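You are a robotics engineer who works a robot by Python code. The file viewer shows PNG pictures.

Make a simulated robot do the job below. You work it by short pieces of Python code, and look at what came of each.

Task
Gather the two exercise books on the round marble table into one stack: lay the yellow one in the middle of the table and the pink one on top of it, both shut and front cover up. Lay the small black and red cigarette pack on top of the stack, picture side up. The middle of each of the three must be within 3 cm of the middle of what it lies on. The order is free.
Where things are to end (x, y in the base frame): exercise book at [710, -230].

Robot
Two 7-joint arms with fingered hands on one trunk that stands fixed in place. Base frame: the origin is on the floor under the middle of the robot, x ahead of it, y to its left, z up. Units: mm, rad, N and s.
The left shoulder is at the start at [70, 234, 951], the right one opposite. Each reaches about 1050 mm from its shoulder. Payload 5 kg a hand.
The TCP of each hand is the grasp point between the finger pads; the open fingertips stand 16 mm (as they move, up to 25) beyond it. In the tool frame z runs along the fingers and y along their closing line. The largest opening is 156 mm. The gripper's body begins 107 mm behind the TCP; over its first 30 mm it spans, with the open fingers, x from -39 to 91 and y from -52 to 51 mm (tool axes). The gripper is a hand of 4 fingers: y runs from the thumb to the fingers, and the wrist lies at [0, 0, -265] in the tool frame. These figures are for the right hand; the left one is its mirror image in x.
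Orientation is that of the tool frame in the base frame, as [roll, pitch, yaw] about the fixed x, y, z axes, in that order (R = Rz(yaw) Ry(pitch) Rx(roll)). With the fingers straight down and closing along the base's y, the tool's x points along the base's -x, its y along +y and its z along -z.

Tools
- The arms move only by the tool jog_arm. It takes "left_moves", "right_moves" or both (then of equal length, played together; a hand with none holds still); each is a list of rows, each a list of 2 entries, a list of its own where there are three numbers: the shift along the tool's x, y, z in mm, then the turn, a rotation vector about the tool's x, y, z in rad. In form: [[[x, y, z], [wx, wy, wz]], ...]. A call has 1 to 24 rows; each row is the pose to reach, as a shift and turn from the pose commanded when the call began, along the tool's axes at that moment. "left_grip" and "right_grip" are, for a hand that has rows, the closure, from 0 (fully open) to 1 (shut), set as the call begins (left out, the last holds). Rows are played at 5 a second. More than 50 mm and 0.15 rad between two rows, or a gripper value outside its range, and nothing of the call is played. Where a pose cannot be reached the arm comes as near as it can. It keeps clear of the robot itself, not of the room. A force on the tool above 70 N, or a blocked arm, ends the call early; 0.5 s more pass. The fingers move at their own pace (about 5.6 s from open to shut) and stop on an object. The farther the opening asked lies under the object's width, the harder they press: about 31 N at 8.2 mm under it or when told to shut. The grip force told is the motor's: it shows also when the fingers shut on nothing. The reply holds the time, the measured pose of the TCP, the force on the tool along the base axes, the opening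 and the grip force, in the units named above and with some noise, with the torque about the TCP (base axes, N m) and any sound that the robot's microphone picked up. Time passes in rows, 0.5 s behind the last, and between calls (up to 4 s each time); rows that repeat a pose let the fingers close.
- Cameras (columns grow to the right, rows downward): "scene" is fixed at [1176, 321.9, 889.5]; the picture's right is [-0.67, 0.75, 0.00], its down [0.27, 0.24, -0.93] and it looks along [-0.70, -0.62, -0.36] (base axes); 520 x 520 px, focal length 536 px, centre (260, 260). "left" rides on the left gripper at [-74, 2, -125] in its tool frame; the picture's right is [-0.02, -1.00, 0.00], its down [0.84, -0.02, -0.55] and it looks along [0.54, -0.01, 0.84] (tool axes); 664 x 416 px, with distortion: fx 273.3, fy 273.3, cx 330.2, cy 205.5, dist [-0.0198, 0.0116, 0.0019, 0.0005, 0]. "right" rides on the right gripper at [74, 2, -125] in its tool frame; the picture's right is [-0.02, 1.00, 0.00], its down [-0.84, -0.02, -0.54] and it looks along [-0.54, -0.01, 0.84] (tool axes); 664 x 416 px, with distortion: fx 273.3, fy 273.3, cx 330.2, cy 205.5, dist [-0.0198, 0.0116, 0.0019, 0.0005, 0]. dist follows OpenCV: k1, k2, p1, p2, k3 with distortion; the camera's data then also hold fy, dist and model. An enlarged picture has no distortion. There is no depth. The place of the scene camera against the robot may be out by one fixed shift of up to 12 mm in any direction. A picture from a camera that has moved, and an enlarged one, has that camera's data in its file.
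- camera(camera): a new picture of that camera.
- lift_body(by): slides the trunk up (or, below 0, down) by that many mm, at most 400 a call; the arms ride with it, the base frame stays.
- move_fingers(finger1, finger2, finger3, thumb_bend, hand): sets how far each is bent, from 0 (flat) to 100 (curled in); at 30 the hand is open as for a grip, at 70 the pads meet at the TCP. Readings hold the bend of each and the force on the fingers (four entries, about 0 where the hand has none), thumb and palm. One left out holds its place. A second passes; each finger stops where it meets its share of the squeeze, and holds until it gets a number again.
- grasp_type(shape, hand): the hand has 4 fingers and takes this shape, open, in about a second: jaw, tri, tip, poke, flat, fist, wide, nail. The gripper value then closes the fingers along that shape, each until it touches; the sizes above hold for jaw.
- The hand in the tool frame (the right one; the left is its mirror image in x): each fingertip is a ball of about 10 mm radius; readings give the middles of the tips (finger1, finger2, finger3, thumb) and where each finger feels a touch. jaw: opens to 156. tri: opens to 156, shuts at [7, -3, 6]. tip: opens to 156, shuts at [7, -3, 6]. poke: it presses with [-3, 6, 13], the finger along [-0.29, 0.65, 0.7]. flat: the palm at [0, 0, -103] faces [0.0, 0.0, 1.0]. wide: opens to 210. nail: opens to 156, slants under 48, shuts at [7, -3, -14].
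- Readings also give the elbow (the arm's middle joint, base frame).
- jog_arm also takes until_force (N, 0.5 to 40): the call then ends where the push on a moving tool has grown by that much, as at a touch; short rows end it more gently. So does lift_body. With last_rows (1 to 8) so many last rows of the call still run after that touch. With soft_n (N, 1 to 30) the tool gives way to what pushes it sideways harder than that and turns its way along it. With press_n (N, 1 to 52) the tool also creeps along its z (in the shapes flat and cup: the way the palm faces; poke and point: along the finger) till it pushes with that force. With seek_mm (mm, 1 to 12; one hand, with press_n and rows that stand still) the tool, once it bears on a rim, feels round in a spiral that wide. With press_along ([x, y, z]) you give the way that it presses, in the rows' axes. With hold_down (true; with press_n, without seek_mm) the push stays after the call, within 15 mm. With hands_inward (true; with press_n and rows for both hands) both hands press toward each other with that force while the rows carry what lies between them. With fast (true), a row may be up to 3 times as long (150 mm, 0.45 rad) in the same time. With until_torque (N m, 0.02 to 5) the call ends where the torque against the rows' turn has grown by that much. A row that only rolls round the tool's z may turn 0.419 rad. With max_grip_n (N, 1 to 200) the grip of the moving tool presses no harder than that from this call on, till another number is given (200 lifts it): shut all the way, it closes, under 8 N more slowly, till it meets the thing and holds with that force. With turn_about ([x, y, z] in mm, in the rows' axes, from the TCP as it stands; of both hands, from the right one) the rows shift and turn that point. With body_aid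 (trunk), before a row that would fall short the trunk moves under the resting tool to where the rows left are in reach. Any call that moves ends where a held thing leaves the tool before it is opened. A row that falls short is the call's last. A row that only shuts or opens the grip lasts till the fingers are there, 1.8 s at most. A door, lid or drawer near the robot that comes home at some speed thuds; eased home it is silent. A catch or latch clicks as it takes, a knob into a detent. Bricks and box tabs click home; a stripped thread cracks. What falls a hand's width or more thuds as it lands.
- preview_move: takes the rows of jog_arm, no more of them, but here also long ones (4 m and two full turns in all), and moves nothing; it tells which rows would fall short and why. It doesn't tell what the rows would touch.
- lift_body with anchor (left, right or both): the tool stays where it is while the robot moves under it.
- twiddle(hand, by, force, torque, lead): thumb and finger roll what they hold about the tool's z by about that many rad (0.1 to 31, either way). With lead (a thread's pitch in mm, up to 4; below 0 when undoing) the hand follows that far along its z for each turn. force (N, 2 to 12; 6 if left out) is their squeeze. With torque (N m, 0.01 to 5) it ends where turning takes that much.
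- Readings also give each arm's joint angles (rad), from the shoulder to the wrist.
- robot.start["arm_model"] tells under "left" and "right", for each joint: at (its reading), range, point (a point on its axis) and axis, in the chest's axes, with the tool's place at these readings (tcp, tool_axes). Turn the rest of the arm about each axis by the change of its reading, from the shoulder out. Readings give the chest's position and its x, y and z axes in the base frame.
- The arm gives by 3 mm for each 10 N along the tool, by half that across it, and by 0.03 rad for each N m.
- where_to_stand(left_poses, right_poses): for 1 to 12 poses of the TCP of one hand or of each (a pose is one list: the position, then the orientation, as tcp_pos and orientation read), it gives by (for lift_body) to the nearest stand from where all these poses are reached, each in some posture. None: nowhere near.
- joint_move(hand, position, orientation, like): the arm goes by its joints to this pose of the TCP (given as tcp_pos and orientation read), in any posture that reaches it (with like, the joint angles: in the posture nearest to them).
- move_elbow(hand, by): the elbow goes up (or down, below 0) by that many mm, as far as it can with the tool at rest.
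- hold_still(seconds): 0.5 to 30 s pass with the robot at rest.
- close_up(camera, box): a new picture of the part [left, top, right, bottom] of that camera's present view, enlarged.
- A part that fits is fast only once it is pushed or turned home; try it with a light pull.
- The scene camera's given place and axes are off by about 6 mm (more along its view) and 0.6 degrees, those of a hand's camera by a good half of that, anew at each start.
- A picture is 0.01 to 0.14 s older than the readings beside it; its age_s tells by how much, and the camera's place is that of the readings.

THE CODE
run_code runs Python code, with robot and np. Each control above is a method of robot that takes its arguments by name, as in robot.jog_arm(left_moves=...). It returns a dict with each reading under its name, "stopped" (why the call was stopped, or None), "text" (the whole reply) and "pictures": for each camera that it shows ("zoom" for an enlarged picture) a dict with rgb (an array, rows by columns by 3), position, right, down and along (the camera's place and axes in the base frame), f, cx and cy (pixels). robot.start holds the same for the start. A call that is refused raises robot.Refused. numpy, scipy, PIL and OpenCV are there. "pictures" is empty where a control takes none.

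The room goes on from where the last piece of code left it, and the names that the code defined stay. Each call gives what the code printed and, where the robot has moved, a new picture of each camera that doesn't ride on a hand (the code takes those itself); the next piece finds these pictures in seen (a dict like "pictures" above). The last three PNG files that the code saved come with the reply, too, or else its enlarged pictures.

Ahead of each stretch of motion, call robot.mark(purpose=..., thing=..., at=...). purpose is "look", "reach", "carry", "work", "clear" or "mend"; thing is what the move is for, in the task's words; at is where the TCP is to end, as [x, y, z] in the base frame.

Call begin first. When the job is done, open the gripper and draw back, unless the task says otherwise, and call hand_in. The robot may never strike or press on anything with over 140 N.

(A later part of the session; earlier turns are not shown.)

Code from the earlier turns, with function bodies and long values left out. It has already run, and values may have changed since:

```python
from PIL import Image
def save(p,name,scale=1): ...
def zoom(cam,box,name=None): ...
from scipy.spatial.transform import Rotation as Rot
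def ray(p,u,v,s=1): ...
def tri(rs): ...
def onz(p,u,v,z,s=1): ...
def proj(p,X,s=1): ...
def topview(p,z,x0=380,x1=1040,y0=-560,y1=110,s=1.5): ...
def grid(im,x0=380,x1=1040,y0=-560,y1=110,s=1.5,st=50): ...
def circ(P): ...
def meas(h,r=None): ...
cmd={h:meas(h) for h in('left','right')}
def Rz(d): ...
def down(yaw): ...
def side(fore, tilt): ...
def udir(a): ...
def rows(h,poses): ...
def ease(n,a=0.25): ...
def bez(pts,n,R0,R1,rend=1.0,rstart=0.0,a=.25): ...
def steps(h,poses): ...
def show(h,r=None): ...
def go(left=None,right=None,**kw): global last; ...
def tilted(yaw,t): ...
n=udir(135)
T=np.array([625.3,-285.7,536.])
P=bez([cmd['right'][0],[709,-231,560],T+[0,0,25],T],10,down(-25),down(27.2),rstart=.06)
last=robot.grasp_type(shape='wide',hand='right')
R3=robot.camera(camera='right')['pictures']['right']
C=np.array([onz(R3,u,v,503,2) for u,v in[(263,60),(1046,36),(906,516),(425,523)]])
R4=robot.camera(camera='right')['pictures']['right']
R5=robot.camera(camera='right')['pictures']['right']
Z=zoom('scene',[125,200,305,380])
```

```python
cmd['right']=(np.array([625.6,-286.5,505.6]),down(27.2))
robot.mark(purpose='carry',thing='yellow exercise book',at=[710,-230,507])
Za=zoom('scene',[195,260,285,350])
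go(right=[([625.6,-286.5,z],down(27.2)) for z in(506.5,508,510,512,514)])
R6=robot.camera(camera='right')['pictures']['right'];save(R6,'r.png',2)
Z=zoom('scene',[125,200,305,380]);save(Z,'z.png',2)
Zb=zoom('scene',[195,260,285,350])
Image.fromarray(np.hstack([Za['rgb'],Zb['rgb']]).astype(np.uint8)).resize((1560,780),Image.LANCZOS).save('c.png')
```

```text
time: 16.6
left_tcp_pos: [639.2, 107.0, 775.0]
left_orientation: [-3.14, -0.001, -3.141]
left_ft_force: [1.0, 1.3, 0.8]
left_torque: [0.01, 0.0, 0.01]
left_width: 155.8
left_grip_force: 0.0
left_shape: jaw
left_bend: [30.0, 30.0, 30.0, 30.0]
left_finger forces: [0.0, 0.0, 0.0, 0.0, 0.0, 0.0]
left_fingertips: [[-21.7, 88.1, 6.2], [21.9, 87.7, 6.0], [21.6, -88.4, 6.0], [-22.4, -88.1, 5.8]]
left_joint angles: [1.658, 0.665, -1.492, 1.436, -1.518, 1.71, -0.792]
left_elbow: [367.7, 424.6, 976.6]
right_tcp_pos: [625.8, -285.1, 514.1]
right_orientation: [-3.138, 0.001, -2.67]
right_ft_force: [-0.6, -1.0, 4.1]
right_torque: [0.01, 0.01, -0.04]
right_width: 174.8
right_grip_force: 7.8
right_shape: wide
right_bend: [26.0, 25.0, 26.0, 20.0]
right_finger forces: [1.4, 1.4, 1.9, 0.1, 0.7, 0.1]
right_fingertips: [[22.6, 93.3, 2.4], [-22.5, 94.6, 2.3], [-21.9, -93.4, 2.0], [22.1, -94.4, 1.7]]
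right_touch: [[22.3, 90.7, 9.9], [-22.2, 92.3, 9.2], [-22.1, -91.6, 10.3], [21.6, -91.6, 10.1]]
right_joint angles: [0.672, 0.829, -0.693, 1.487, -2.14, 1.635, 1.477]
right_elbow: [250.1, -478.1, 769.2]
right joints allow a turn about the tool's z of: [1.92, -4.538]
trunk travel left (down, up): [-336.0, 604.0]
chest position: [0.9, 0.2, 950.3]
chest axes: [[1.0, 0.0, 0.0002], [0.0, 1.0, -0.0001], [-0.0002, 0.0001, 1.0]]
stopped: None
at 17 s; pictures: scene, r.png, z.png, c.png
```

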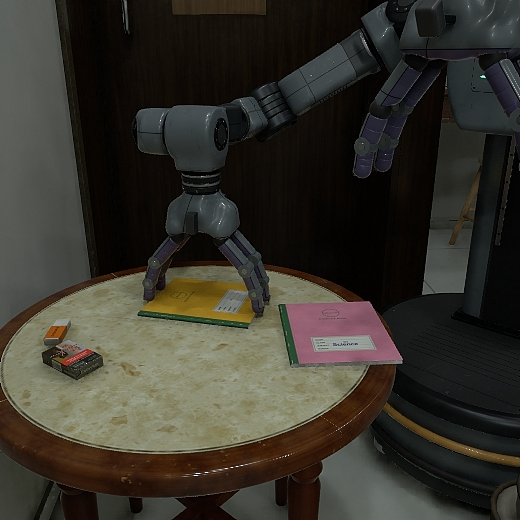

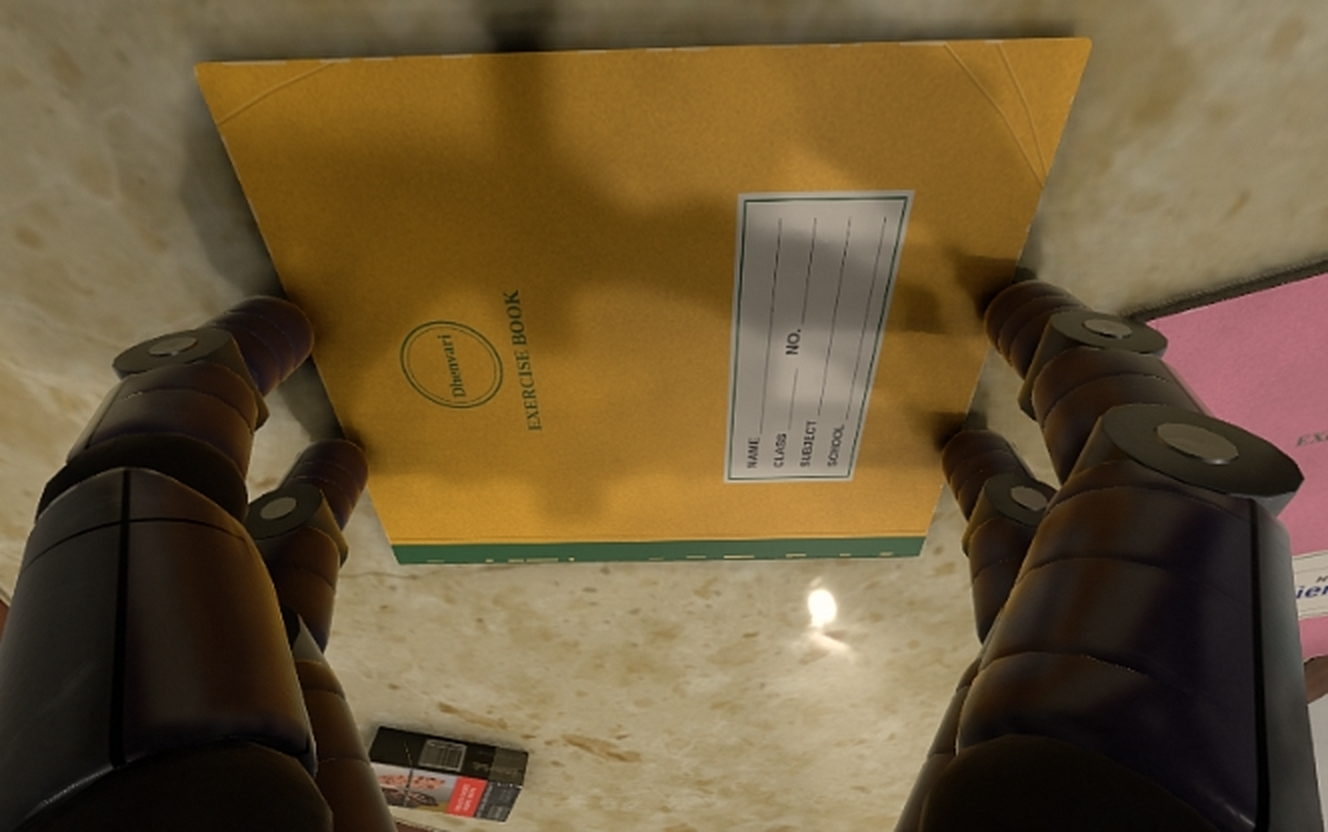

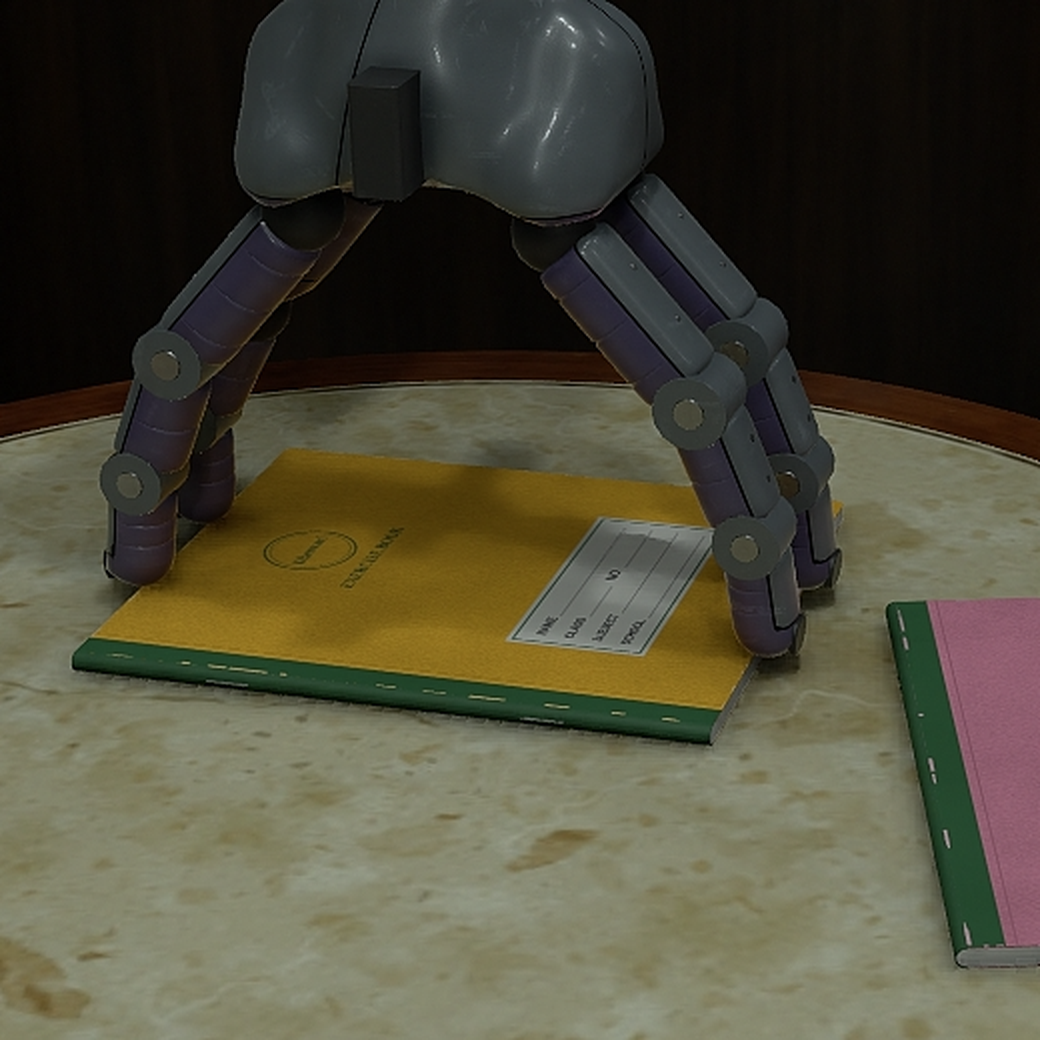

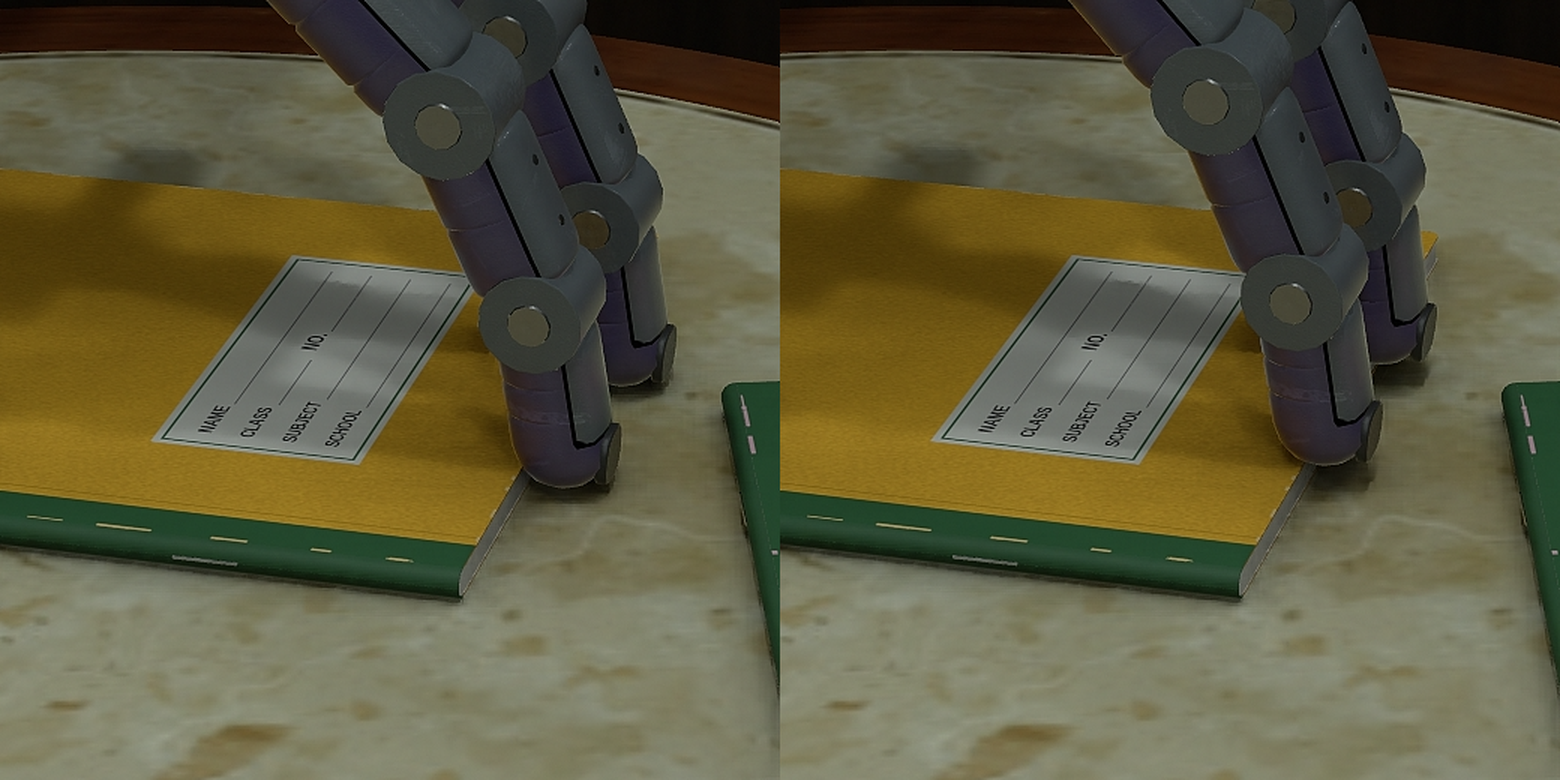

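```python
robot.mark(purpose='mend',thing='yellow exercise book',at=[626,-286,507])
go(right=[([625.6,-286.5,z],down(27.2)) for z in(513,510,507.6)],right_grip=0.14)
```

```text
time: 18.9
left_tcp_pos: [639.4, 106.9, 774.8]
left_orientation: [-3.14, -0.001, -3.141]
left_ft_force: [0.0, -0.3, 0.0]
left_torque: [-0.03, 0.0, -0.01]
left_width: 155.8
left_grip_force: 0.1
left_shape: jaw
left_bend: [30.0, 30.0, 30.0, 30.0]
left_finger forces: [0.0, 0.0, 0.0, 0.0, 0.0, 0.1]
left_fingertips: [[-21.7, 88.1, 6.2], [21.9, 87.7, 6.0], [21.6, -88.4, 6.0], [-22.4, -88.1, 5.8]]
left_joint angles: [1.658, 0.665, -1.492, 1.436, -1.518, 1.71, -0.792]
left_elbow: [367.7, 424.6, 976.6]
right_tcp_pos: [625.6, -285.1, 507.0]
right_orientation: [-3.138, 0.001, -2.67]
right_ft_force: [-0.8, -0.8, 0.2]
right_torque: [0.03, -0.01, 0.02]
right_width: 181.6
right_grip_force: 0.1
right_shape: wide
right_bend: [21.0, 20.0, 21.0, 15.0]
right_finger forces: [0.2, 0.1, 0.3, 0.0, 0.1, 0.1]
right_fingertips: [[22.7, 99.6, -0.7], [-21.8, 100.4, -1.0], [-22.0, -99.7, -0.4], [22.2, -99.9, -2.3]]
right_joint angles: [0.667, 0.826, -0.698, 1.478, -2.143, 1.625, 1.473]
right_elbow: [249.8, -478.4, 766.4]
right joints allow a turn about the tool's z of: [1.92, -4.538]
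trunk travel left (down, up): [-336.0, 604.0]
chest position: [1.2, 0.1, 950.2]
chest axes: [[1.0, 0.0, -0.0001], [0.0, 1.0, 0.0], [0.0001, 0.0, 1.0]]
stopped: None
at 19 s; pictures: scene
```

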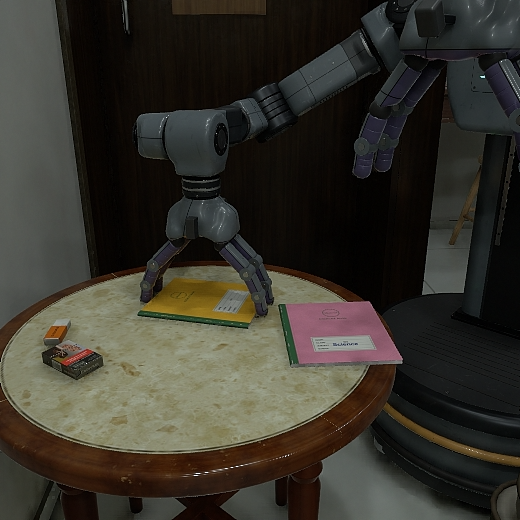

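```python
N=20;M=N*20;t=(np.arange(M)+.5)/M
sm=lambda x:(lambda y:y*y*(3-2*y))(np.clip(x,0,1))
yaw=27.2+(-46-27.2)*sm((t-.02)/.72)
yd=np.c_[-np.sin(np.radians(yaw)),np.cos(np.radians(yaw))]
b1=np.sin(np.pi*np.clip(t/.4,0,1))**1.2;b2=np.sin(np.pi*np.clip((t-.4)/.6,0,1))**1.2
A=np.c_[(b1[:,None]*yd).sum(0),(b2[:,None]*yd).sum(0)]
st=np.array([625.6,-286.5]);k=np.linalg.solve(A,np.array([711,-229.5])-st)
XY=st+np.cumsum((k[0]*b1+k[1]*b2)[:,None]*yd,axis=0)
P=[(np.r_[XY[i],509.2],down(yaw[i])) for i in range(19,M,20)]
cl=[min((np.array([692.5,-58,0])-(p+R.apply(c)))@n for c in [[76,92,0],[-76,92,0],[22,112,0],[-22,112,0],[76,-92,0]]) for p,R in P]
print(np.round(cl),steps('right',P),np.array([p[:2] for p,_ in P]).round(0).tolist())
assert steps('right',P)[1]<.15
robot.mark(purpose='carry',thing='yellow exercise book',at=[711,-230,509])
go(right=P,right_grip=0.155)
R7=robot.camera(camera='right')['pictures']['right'];save(R7,'r.png',2)
L7=robot.camera(camera='left')['pictures']['left'];save(L7,'l.png',2)
```

```text
[ 2.  6.  8. 12. 15. 19. 23. 28. 33. 38. 43. 49. 54. 57. 56. 56. 56. 57.
 57. 57.] (np.float64(16.1), 0.133) [[626.0, -287.0], [627.0, -290.0], [629.0, -295.0], [632.0, -301.0], [633.0, -307.0], [634.0, -313.0], [633.0, -316.0], [633.0, -317.0], [634.0, -316.0], [636.0, -311.0], [640.0, -303.0], [648.0, -293.0], [657.0, -282.0], [669.0, -270.0], [680.0, -259.0], [691.0, -249.0], [700.0, -240.0], [706.0, -234.0], [710.0, -231.0], [711.0, -230.0]]
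time: 23.1
left_tcp_pos: [639.2, 106.9, 775.0]
left_orientation: [-3.14, -0.001, -3.141]
left_ft_force: [0.5, -0.6, 0.0]
left_torque: [0.01, -0.01, -0.02]
left_width: 155.8
left_grip_force: 0.1
left_shape: jaw
left_bend: [30.0, 30.0, 30.0, 30.0]
left_finger forces: [0.0, 0.0, 0.0, 0.1, 0.1, 0.0]
left_fingertips: [[-21.7, 88.1, 6.2], [21.9, 87.7, 6.0], [21.6, -88.4, 6.0], [-22.4, -88.1, 5.8]]
left_joint angles: [1.658, 0.665, -1.492, 1.436, -1.518, 1.71, -0.792]
left_elbow: [367.7, 424.6, 976.6]
right_tcp_pos: [710.2, -230.5, 508.7]
right_orientation: [-3.128, 0.0, 2.339]
right_ft_force: [-1.6, -1.4, 4.4]
right_torque: [-0.23, 0.27, -0.01]
right_width: 176.2
right_grip_force: 0.7
right_shape: wide
right_bend: [23.0, 23.0, 20.0, 17.0]
right_finger forces: [0.3, 0.2, 1.8, 0.0, 2.5, 0.0]
right_fingertips: [[21.7, 96.1, 1.1], [-21.9, 97.6, -0.6], [-21.1, -99.8, -0.4], [21.4, -101.0, 0.1]]
right_touch: [[22.2, 96.5, 10.1], -, [-22.4, -95.9, 7.2], [22.1, -98.3, 7.2]]
right_joint angles: [0.819, 0.51, -0.644, 1.147, -2.36, 1.686, 2.653]
right_elbow: [317.2, -389.6, 753.3]
right joints allow a turn about the tool's z of: [0.524, -5.76]
trunk travel left (down, up): [-336.0, 604.0]
chest position: [0.9, 0.2, 950.2]
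chest axes: [[1.0, -0.0001, 0.0003], [0.0001, 1.0, -0.0001], [-0.0003, 0.0001, 1.0]]
stopped: None
at 23 s; pictures: scene, r.png, l.png
```

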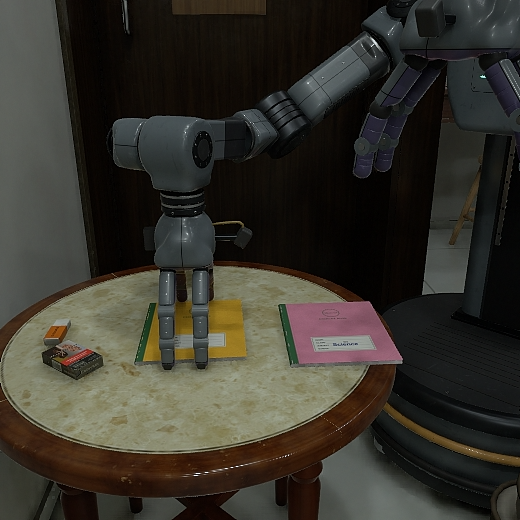

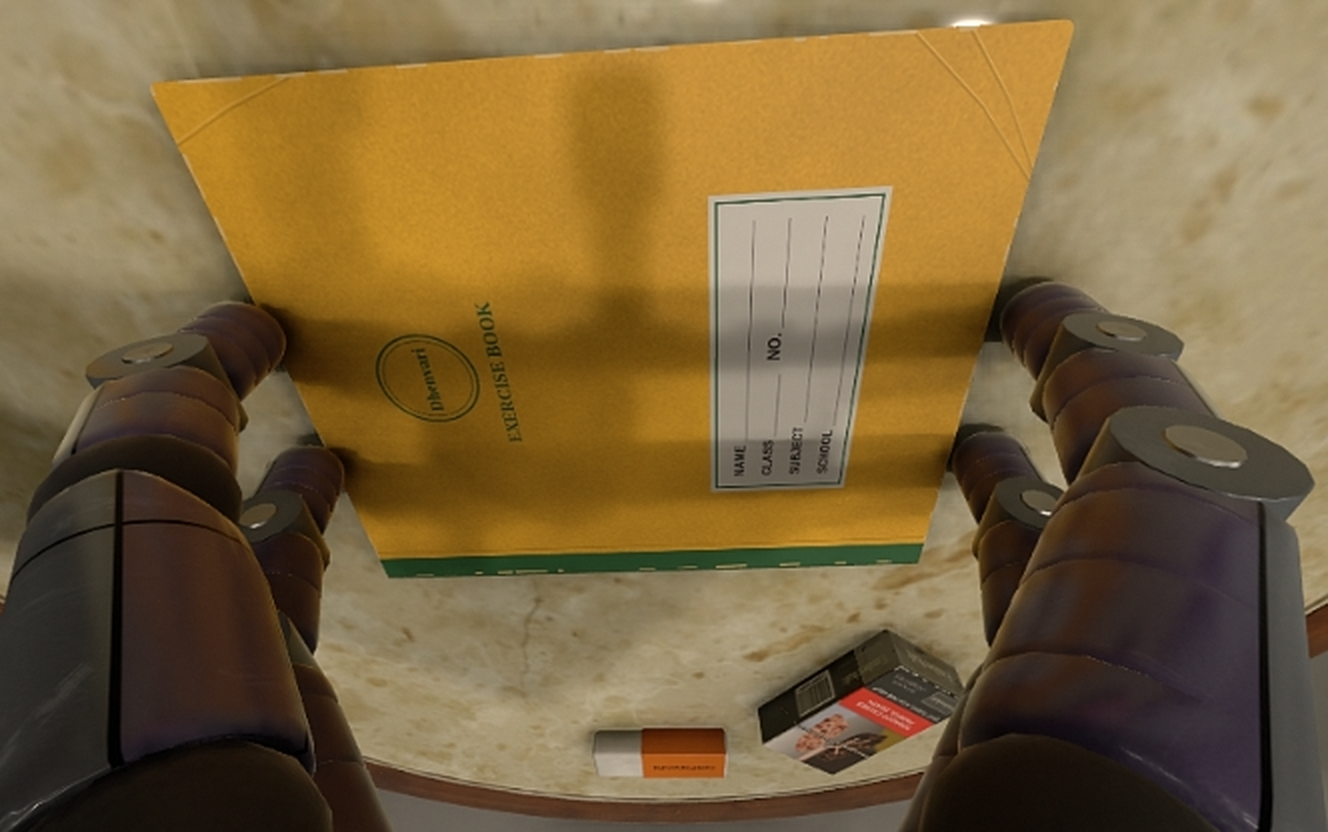

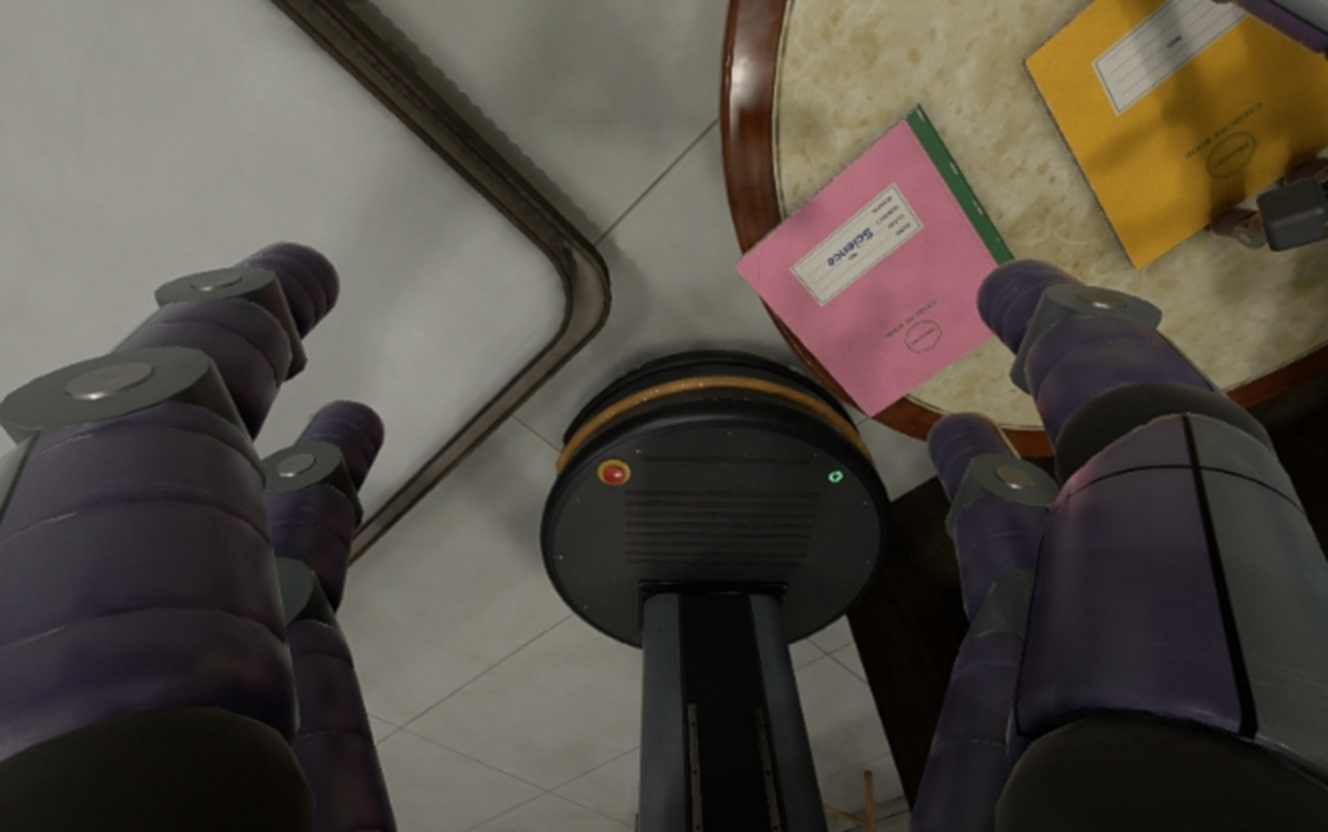

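```python
CY=np.array([onz(R7,u,v,503,2) for u,v in[(150,83),(1075,19),(918,562),(388,578)]]);print(CY,CY.mean(0))
e=(CY[0]+CY[1]-CY[2]-CY[3]);print('fore dir',np.degrees(np.arctan2(e[1],e[0])))
print('left cam',onz(L7,1025,62,503,2),onz(L7,1138,269,503,2))
def quiet(f,*a,**k):
    import io,contextlib
    with contextlib.redirect_stdout(io.StringIO()): r=f(*a,**k)
    print('t',r['time'],'stopped:',r['stopped'],[l for l in r['text'].split('\n') if not l.startswith(('left_','right_','time','trunk','chest'))]);return r
if np.linalg.norm(CY.mean(0)[:2]-[710,-230])<8:
    robot.mark(purpose='clear',thing='yellow exercise book',at=[708,-227,534])
    quiet(go,right=[([711,-229.5,513],down(-46)),([711,-229.5,523],down(-46)),([708,-226.5,534],down(-46))],right_grip=0.11);show('right')
def pusher(c,yaw=-45,t=12):
    R=down(yaw)*Rot.from_euler('y',-t,degrees=True)
    return np.array(c,float)-R.apply([22,0,7]),R
sp=np.array([627,-122,509.3])
pp,Rp=pusher(sp-18*n);print(pp,[ (pp+Rp.apply(c)).round(1) for c in ([22,75,7],[-22,75,7])])
print(robot.preview_move(right_moves=rows('right',[pusher(sp-18*n),pusher(sp+42*n)]),left_moves=rows('left',[([470,33,501],side(135,3)),([491,12,501],side(135,3))]))['text'])
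```

```text
[[ 583.1  -250.95  503.  ]
 [ 713.11 -115.91  503.  ]
 [ 823.55 -222.35  503.  ]
 [ 693.64 -358.34  503.  ]] [ 703.35 -236.89  503.  ]
fore dir 135.94203263786403
left cam [ 717.4  -118.68  503.  ] [ 590.27 -253.54  503.  ]
[ 653.92 -148.92  520.72] [array([692.8, -81.7, 509.3]), array([ 723.2, -112.1,  518.4])]
every row is in reach
left fingertips at the last pose, as now bent (base frame): [[507.0, 26.0, 413.0], [476.0, -5.0, 413.0], [482.0, -11.0, 588.0], [514.0, 20.0, 588.0]]
right fingertips at the last pose, as now bent (base frame): [[665.0, -22.0, 514.0], [695.0, -53.0, 524.0], [556.0, -192.0, 524.0], [525.0, -161.0, 516.0]]
at 23 s; pictures: scene
```

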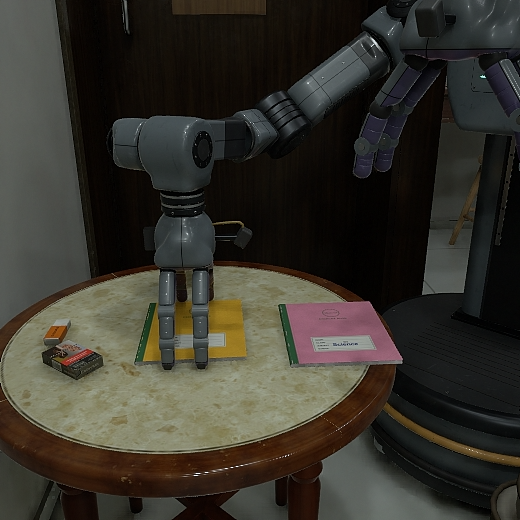

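```python
robot.mark(purpose='clear',thing='yellow exercise book',at=[714,-221,534])
quiet(go,right=[([714,-226.6,508.2],down(-46)),([717,-223.7,508],down(-46)),([717.5,-223.2,513],down(-46)),([717,-223,523],down(-46)),([714,-221,534],down(-46))],right_grip=0.125);show('right')
R8=robot.camera(camera='right')['pictures']['right'];save(R8,'r.png',2)
```

```text
t 24.5 stopped: None ["right joints allow a turn about the tool's z of: [0.349, -5.76]"]
right {'tcp_pos': [715.5, -220.2, 532.9], 'orientation': [-3.141, 0.0, 2.341], 'ft_force': [-0.8, 0.3, 0.0], 'torque': [-0.02, 0.0, -0.02], 'width': 183.3, 'grip_force': 0.1, 'shape': 'wide', 'bend': [20.0, 19.0, 19.0, 15.0], 'finger forces': [0.1, 0.0, 0.1, 0.0, 0.2, 0.1], 'fingertips': [[22.4, 101.0, -3.0], [-22.4, 101.6, -3.4], [-22.0, -102.5, -2.5], [20.9, -102.7, -2.7]], 'joint angles': [0.834, 0.496, -0.618, 1.169, -2.37, 1.724, 2.663], 'elbow': [320.9, -384.7, 756.5]}
at 24 s; pictures: scene, r.png
```

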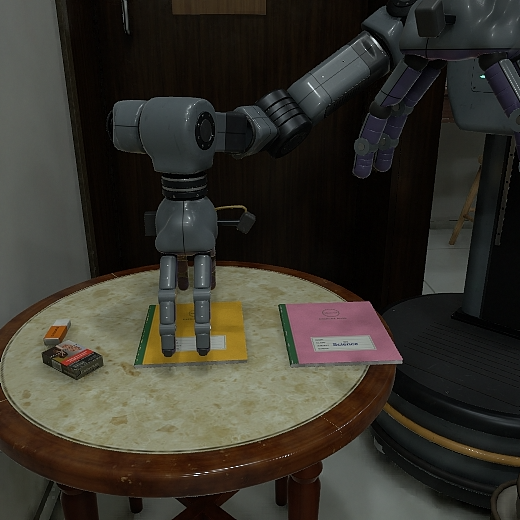

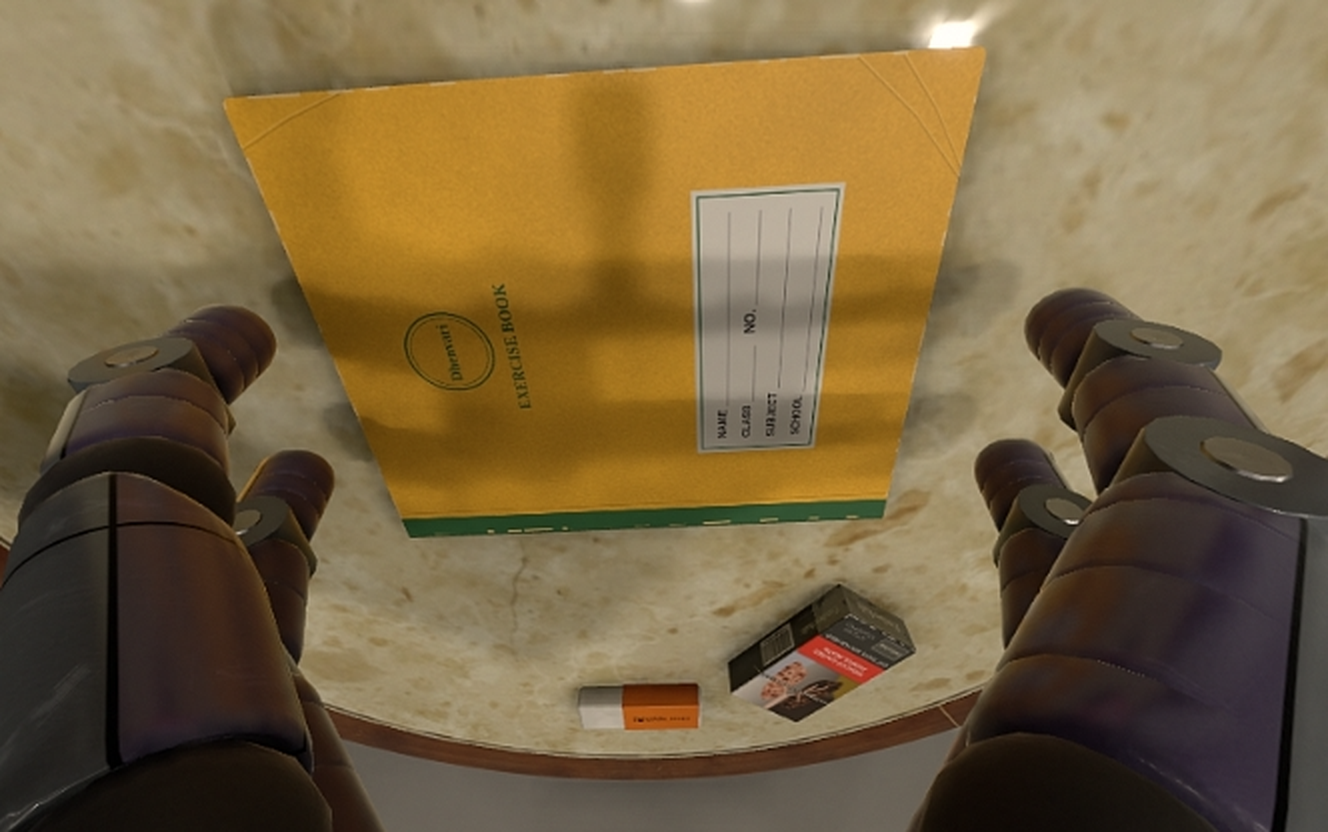

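```python
CY=np.array([onz(R8,u,v,503,2) for u,v in[(222,99),(987,46),(883,518),(409,538)]]);print(CY,CY.mean(0))
pp,Rp=pusher(sp-20*n+[0,0,2.5])
p0,Ra=cmd['right']
PR=bez([p0,[695,-200,556],pp+[0,0,35],pp],22,Ra,Rp,rend=.85)
pl,Rl=cmd['left'];TL=np.array([468,35,501.])
PL=bez([pl,[560,115,640],[415,90,503],TL],22,Rl,side(135,3),rend=.92)
print(steps('right',PR),steps('left',PL))
pv=robot.preview_move(right_moves=rows('right',PR),left_moves=rows('left',PL))['text'];print(pv)
if pv.startswith('every'):
    robot.mark(purpose='reach',thing='pink exercise book',at=pp.round().tolist())
    quiet(go,left=PL,right=PR,left_grip=0.76,right_grip=0.37,max_grip_n=200);show('left');show('right')
    R9=robot.camera(camera='right')['pictures']['right'];save(R9,'r.png',2)
    L9=robot.camera(camera='left')['pictures']['left'];save(L9,'l.png',2)
```

```text
[[ 587.95 -244.98  503.  ]
 [ 717.89 -110.51  503.  ]
 [ 828.44 -217.18  503.  ]
 [ 698.04 -352.08  503.  ]] [ 708.08 -231.19  503.  ]
(np.float64(6.6), 0.015) (np.float64(21.8), 0.11)
every row is in reach
left fingertips at the last pose, as now bent (base frame): [[484.0, 49.0, 413.0], [453.0, 18.0, 413.0], [459.0, 12.0, 588.0], [491.0, 43.0, 588.0]]
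right fingertips at the last pose, as now bent (base frame): [[711.0, -63.0, 520.0], [742.0, -92.0, 530.0], [598.0, -237.0, 529.0], [567.0, -206.0, 519.0]]
t 30.8 stopped: None ["left joints allow a turn about the tool's z of: [0.873, -6.283]", "right joints allow a turn about the tool's z of: [0.175, -6.109]"]
left {'tcp_pos': [468.5, 34.4, 501.2], 'orientation': [-1.621, 0.007, -2.353], 'ft_force': [-1.2, 0.0, 0.3], 'torque': [0.05, 0.02, -0.02], 'width': 38.9, 'grip_force': 0.0, 'shape': 'jaw', 'bend': [61.0, 61.0, 61.0, 60.0], 'finger forces': [0.1, 0.0, 0.0, 0.0, 0.0, 0.1], 'fingertips': [[-21.8, 28.8, 5.5], [22.4, 28.6, 6.3], [21.7, -27.6, 6.3], [-21.9, -28.0, 5.9]], 'joint angles': [-0.623, 0.353, -0.33, 1.876, -0.735, 0.478, -2.405], 'elbow': [-100.9, 345.6, 662.0]}
right {'tcp_pos': [655.6, -149.3, 522.6], 'orientation': [3.138, 0.207, 2.354], 'ft_force': [0.3, 0.1, -0.5], 'torque': [0.0, 0.01, 0.02], 'width': 130.0, 'grip_force': 0.0, 'shape': 'wide', 'bend': [36.0, 36.0, 36.0, 37.0], 'finger forces': [0.0, 0.2, 0.1, 0.0, 0.0, 0.0], 'fingertips': [[22.0, 75.8, 6.2], [-22.3, 74.2, 5.7], [-21.8, -75.2, 6.4], [22.2, -75.4, 5.8]], 'joint angles': [0.724, 0.522, -0.745, 1.527, -2.515, 1.737, 2.939], 'elbow': [298.9, -386.5, 727.6]}
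at 31 s; pictures: scene, r.png, l.png
```

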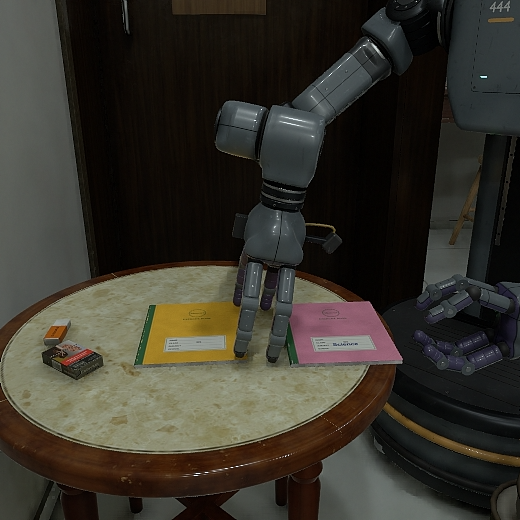

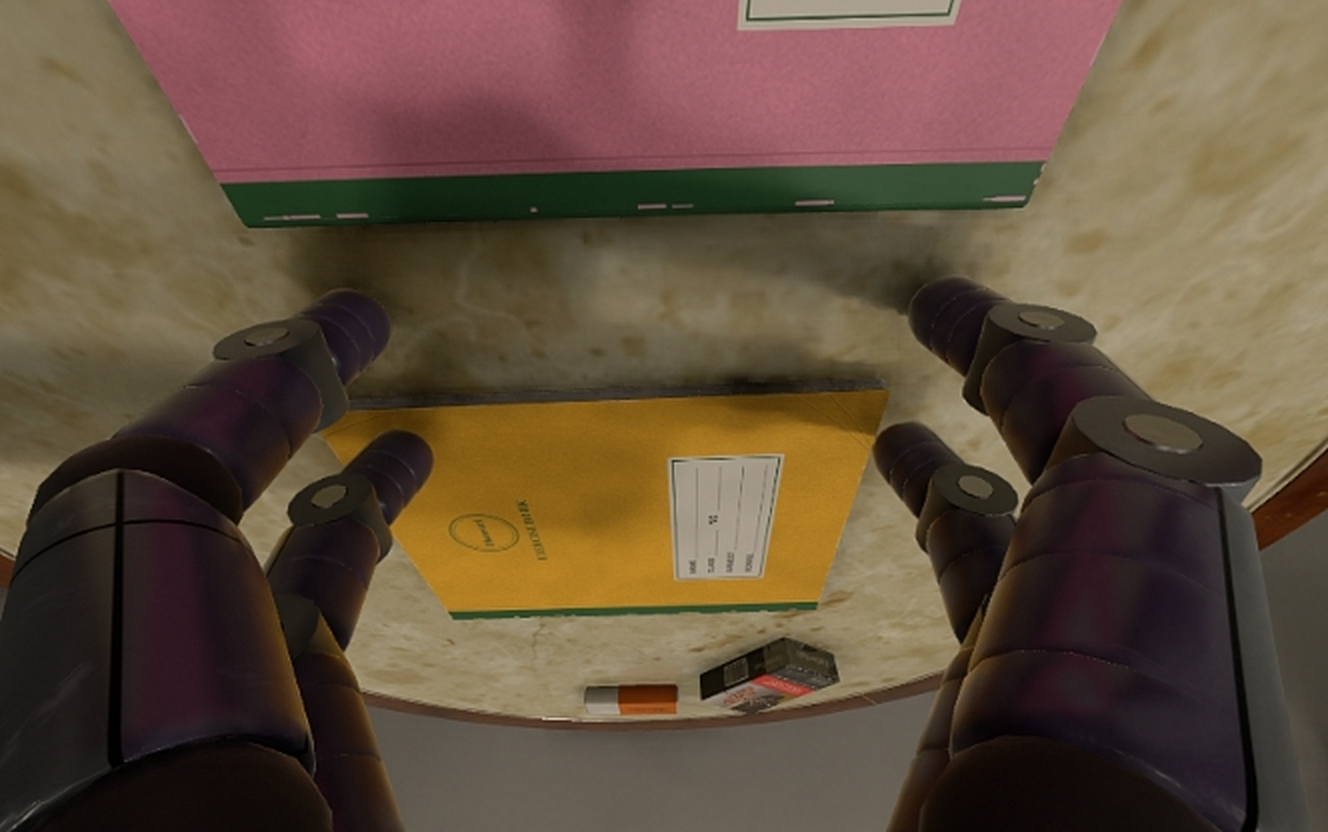

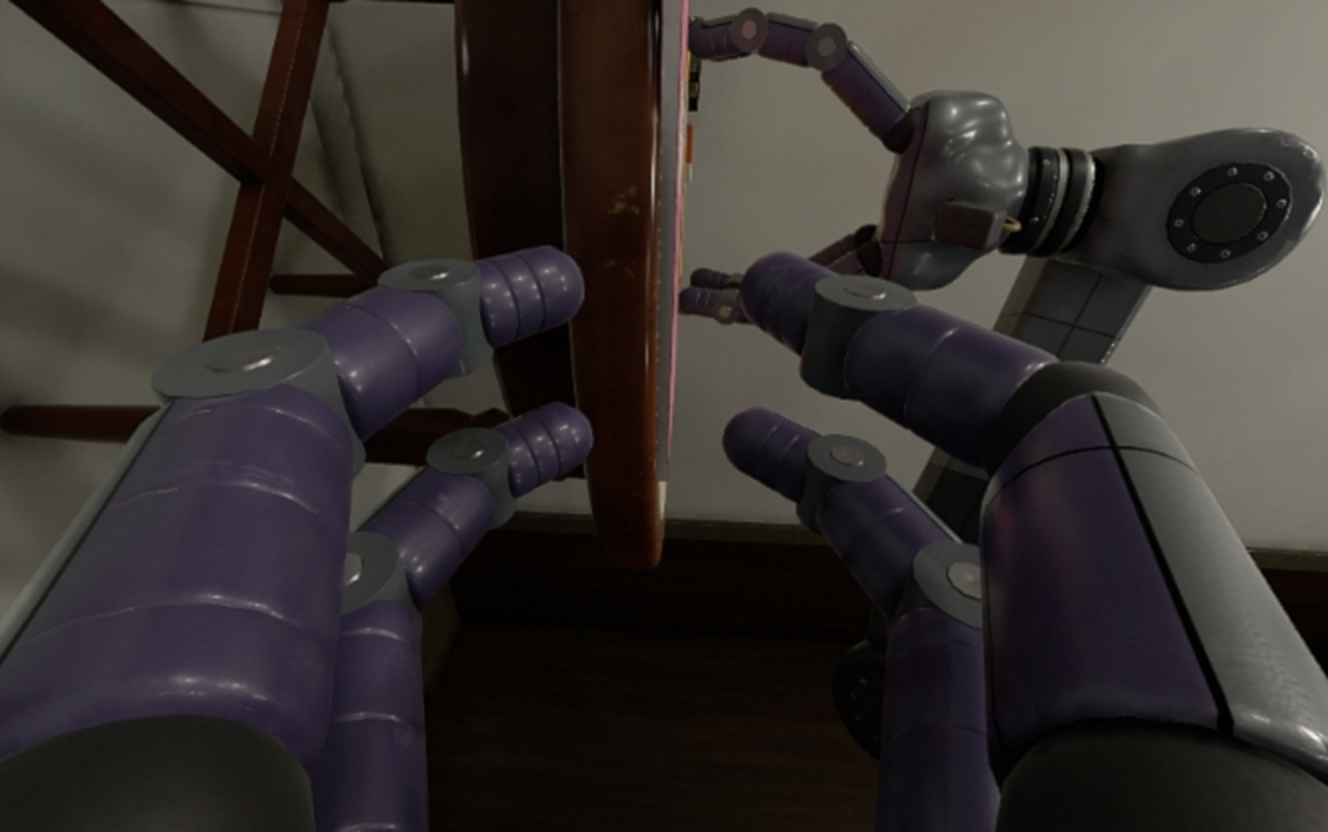

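```python
def bright(p,name,s=2,g=.7): Image.fromarray((255*(p['rgb']/255.)**g).astype(np.uint8)).resize((p['rgb'].shape[1]*s,p['rgb'].shape[0]*s),Image.LANCZOS).save(name)
Z1=zoom('scene',[370,255,520,405]);bright(Z1,'a.png')
Z2=zoom('scene',[220,280,320,380]);bright(Z2,'b.png')
def tips(h):
    p,R=meas(h);return p+R.apply(np.array(last[h+'_fingertips']))
print(tips('right'),tips('left'))
print('spine',onz(R9,245,226,502,2),onz(R9,1028,207,502,2))
print(proj(Z1,tips('left'),2).T)
def intool(pic,h,u,v,x,s=2):
    p,R=meas(h);o,d=ray(pic,u,v,s);o=R.inv().apply(o-p);d=R.inv().apply(d);return o+d*(x-o[0])/d[0]
print('DIP',intool(L9,'left',428,272,-34),intool(L9,'left',864,292,-34),'PIP',intool(L9,'left',240,360,-35),'tip',intool(L9,'left',546,287,-22),intool(L9,'left',781,291,-22))
print('table silhouette',[np.cross(ray(L9,635,567,2)[1][:2]/np.linalg.norm(ray(L9,635,567,2)[1][:2]),np.array([710,-230])-L9['position'][:2])])
```

```text
[[ 695.    -81.41  512.28]
 [ 724.38 -113.19  521.87]
 [ 618.35 -218.43  520.55]
 [ 587.73 -187.97  512.1 ]] [[486.88  47.15 472.31]
 [456.3   15.23 472.16]
 [458.52  13.46 528.3 ]
 [488.98  44.65 529.02]]
spine [ 555.97 -192.65  502.  ] [692.12 -58.11 502.  ]
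[[415.79 672.21]
 [342.9  571.39]
 [358.12 348.73]
 [431.03 436.76]]
DIP [-34.    47.92 -15.2 ] [-34.   -41.56 -20.32] PIP [-35.    59.85 -56.65] tip [-22.    28.77   9.57] [-22.   -32.34  11.13]
table silhouette [array(306.74)]
at 31 s; pictures: a.png, b.png
```

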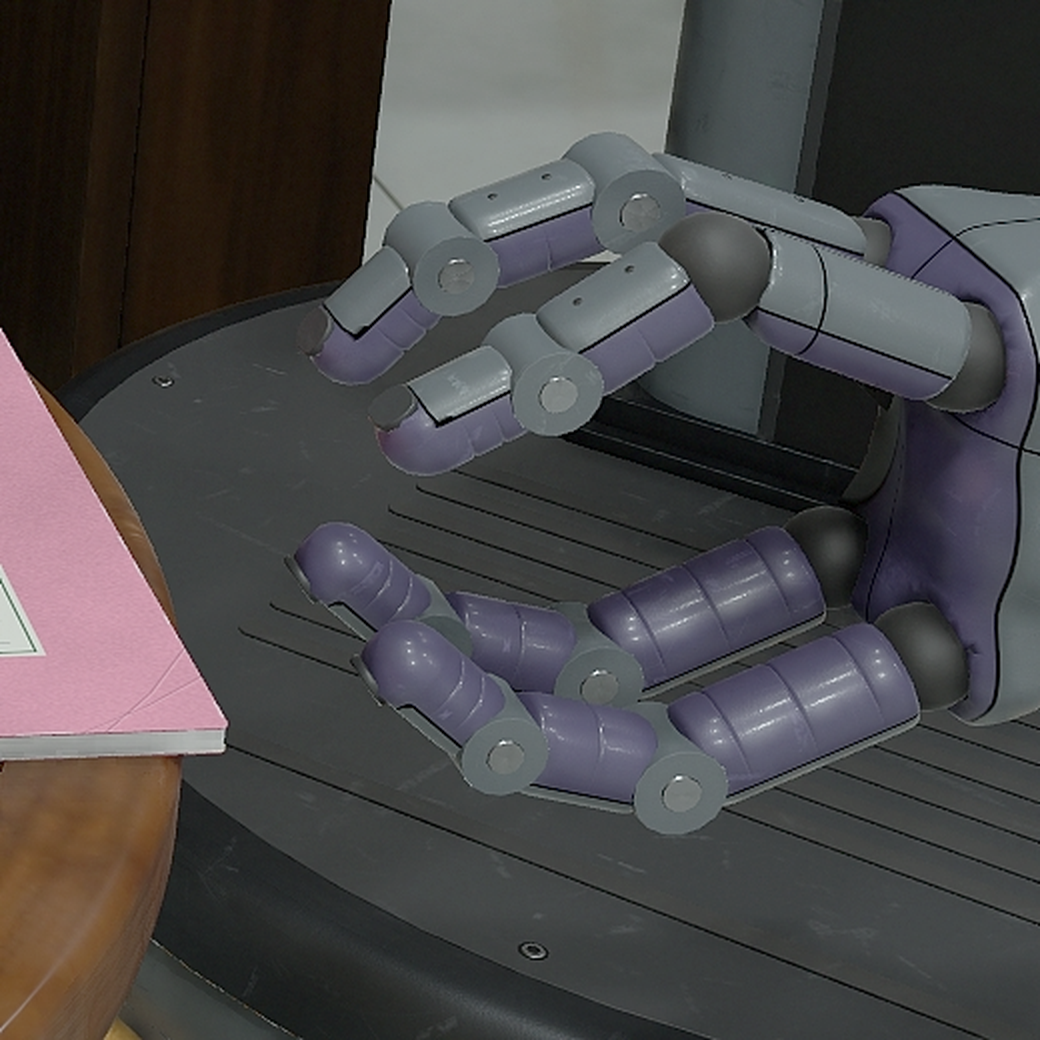

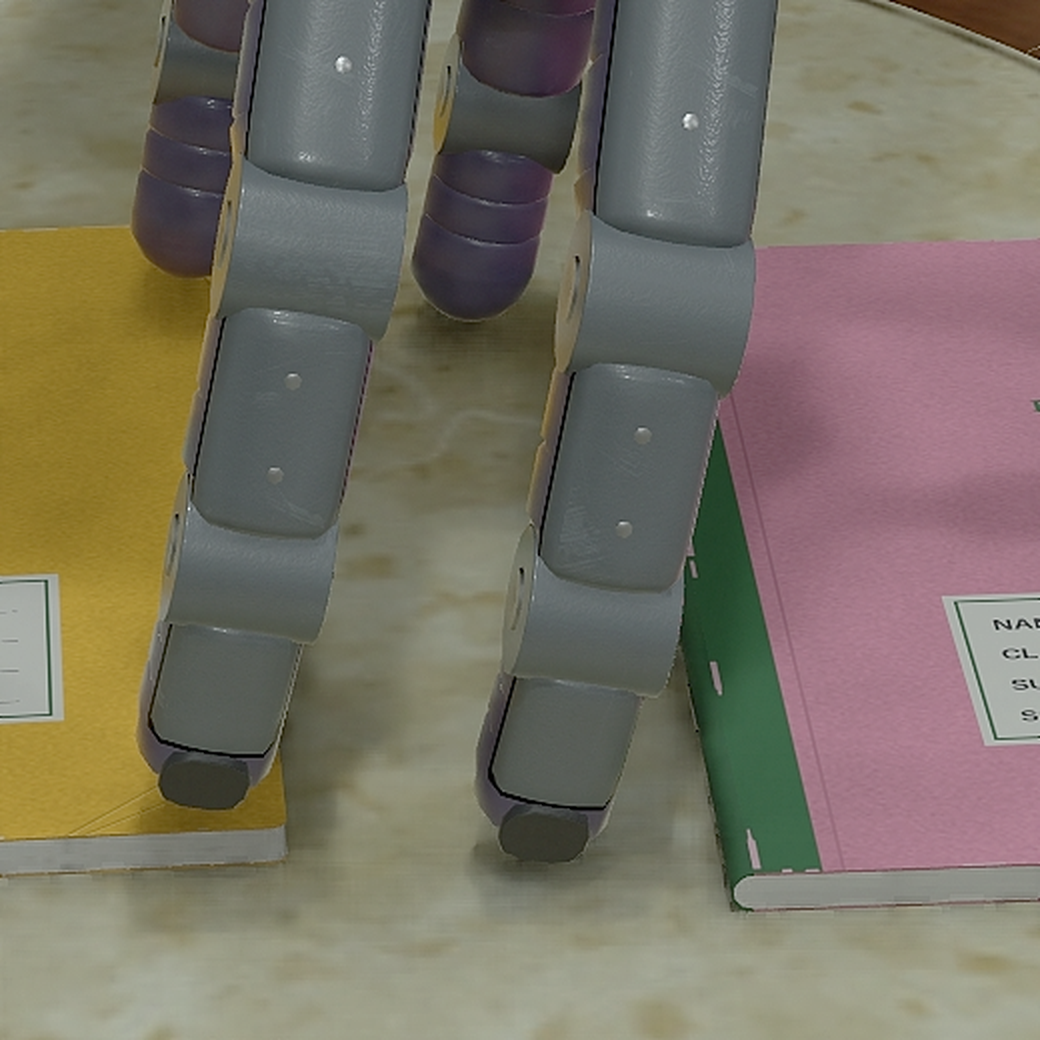

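```python
E=ease(9,.3)
PR=[pusher(sp+(-20+62*s)*n+[0,0,-.5+3*max(0,1-(i+1)/2)]) for i,s in enumerate(E)]
TL2=np.array([491,11,501.])
PL=[(TL+(TL2-TL)*s,side(135,3)) for s in E]
pv=robot.preview_move(right_moves=rows('right',PR),left_moves=rows('left',PL))['text'];print(pv)
if pv.startswith('every'):
    robot.mark(purpose='work',thing='pink exercise book',at=PR[-1][0].round().tolist())
    quiet(go,left=PL,right=PR);show('left');show('right')
    R10=robot.camera(camera='right')['pictures']['right'];save(R10,'r.png',2)
    L10=robot.camera(camera='left')['pictures']['left'];save(L10,'l.png',2)
    Z1=zoom('scene',[290,230,500,440]);bright(Z1,'a.png')
```

```text
every row is in reach
left fingertips at the last pose, as now bent (base frame): [[509.0, 23.0, 473.0], [478.0, -8.0, 473.0], [480.0, -10.0, 528.0], [511.0, 21.0, 528.0]]
right fingertips at the last pose, as now bent (base frame): [[651.0, -38.0, 509.0], [680.0, -69.0, 518.0], [574.0, -175.0, 518.0], [543.0, -145.0, 508.0]]
t 32.9 stopped: None ["left joints allow a turn about the tool's z of: [0.873, -6.283]", "right joints allow a turn about the tool's z of: [0.175, -6.283]"]
left {'tcp_pos': [490.3, 9.7, 500.8], 'orientation': [-1.621, 0.007, -2.353], 'ft_force': [0.4, -0.6, -0.6], 'torque': [-0.02, -0.02, 0.0], 'width': 38.9, 'grip_force': 0.1, 'shape': 'jaw', 'bend': [61.0, 61.0, 61.0, 60.0], 'finger forces': [0.0, 0.1, 0.1, 0.1, 0.0, 0.1], 'fingertips': [[-21.8, 28.8, 5.5], [22.4, 28.6, 6.3], [21.7, -27.6, 6.3], [-21.9, -28.0, 5.9]], 'joint angles': [-0.541, 0.328, -0.379, 1.833, -0.756, 0.436, -2.386], 'elbow': [-77.4, 334.2, 646.2]}
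right {'tcp_pos': [610.8, -107.0, 519.5], 'orientation': [3.138, 0.207, 2.354], 'ft_force': [0.1, 0.5, -0.3], 'torque': [-0.02, 0.0, -0.01], 'width': 130.0, 'grip_force': 0.1, 'shape': 'wide', 'bend': [36.0, 36.0, 36.0, 37.0], 'finger forces': [0.2, 0.0, 0.0, 0.0, 0.2, 0.2], 'fingertips': [[22.0, 75.8, 6.2], [-22.3, 74.2, 5.7], [-21.8, -75.2, 6.4], [22.2, -75.4, 5.8]], 'joint angles': [0.639, 0.466, -0.726, 1.648, -2.592, 1.81, 3.012], 'elbow': [282.6, -373.8, 706.8]}
at 33 s; pictures: scene, r.png, l.png, a.png
```

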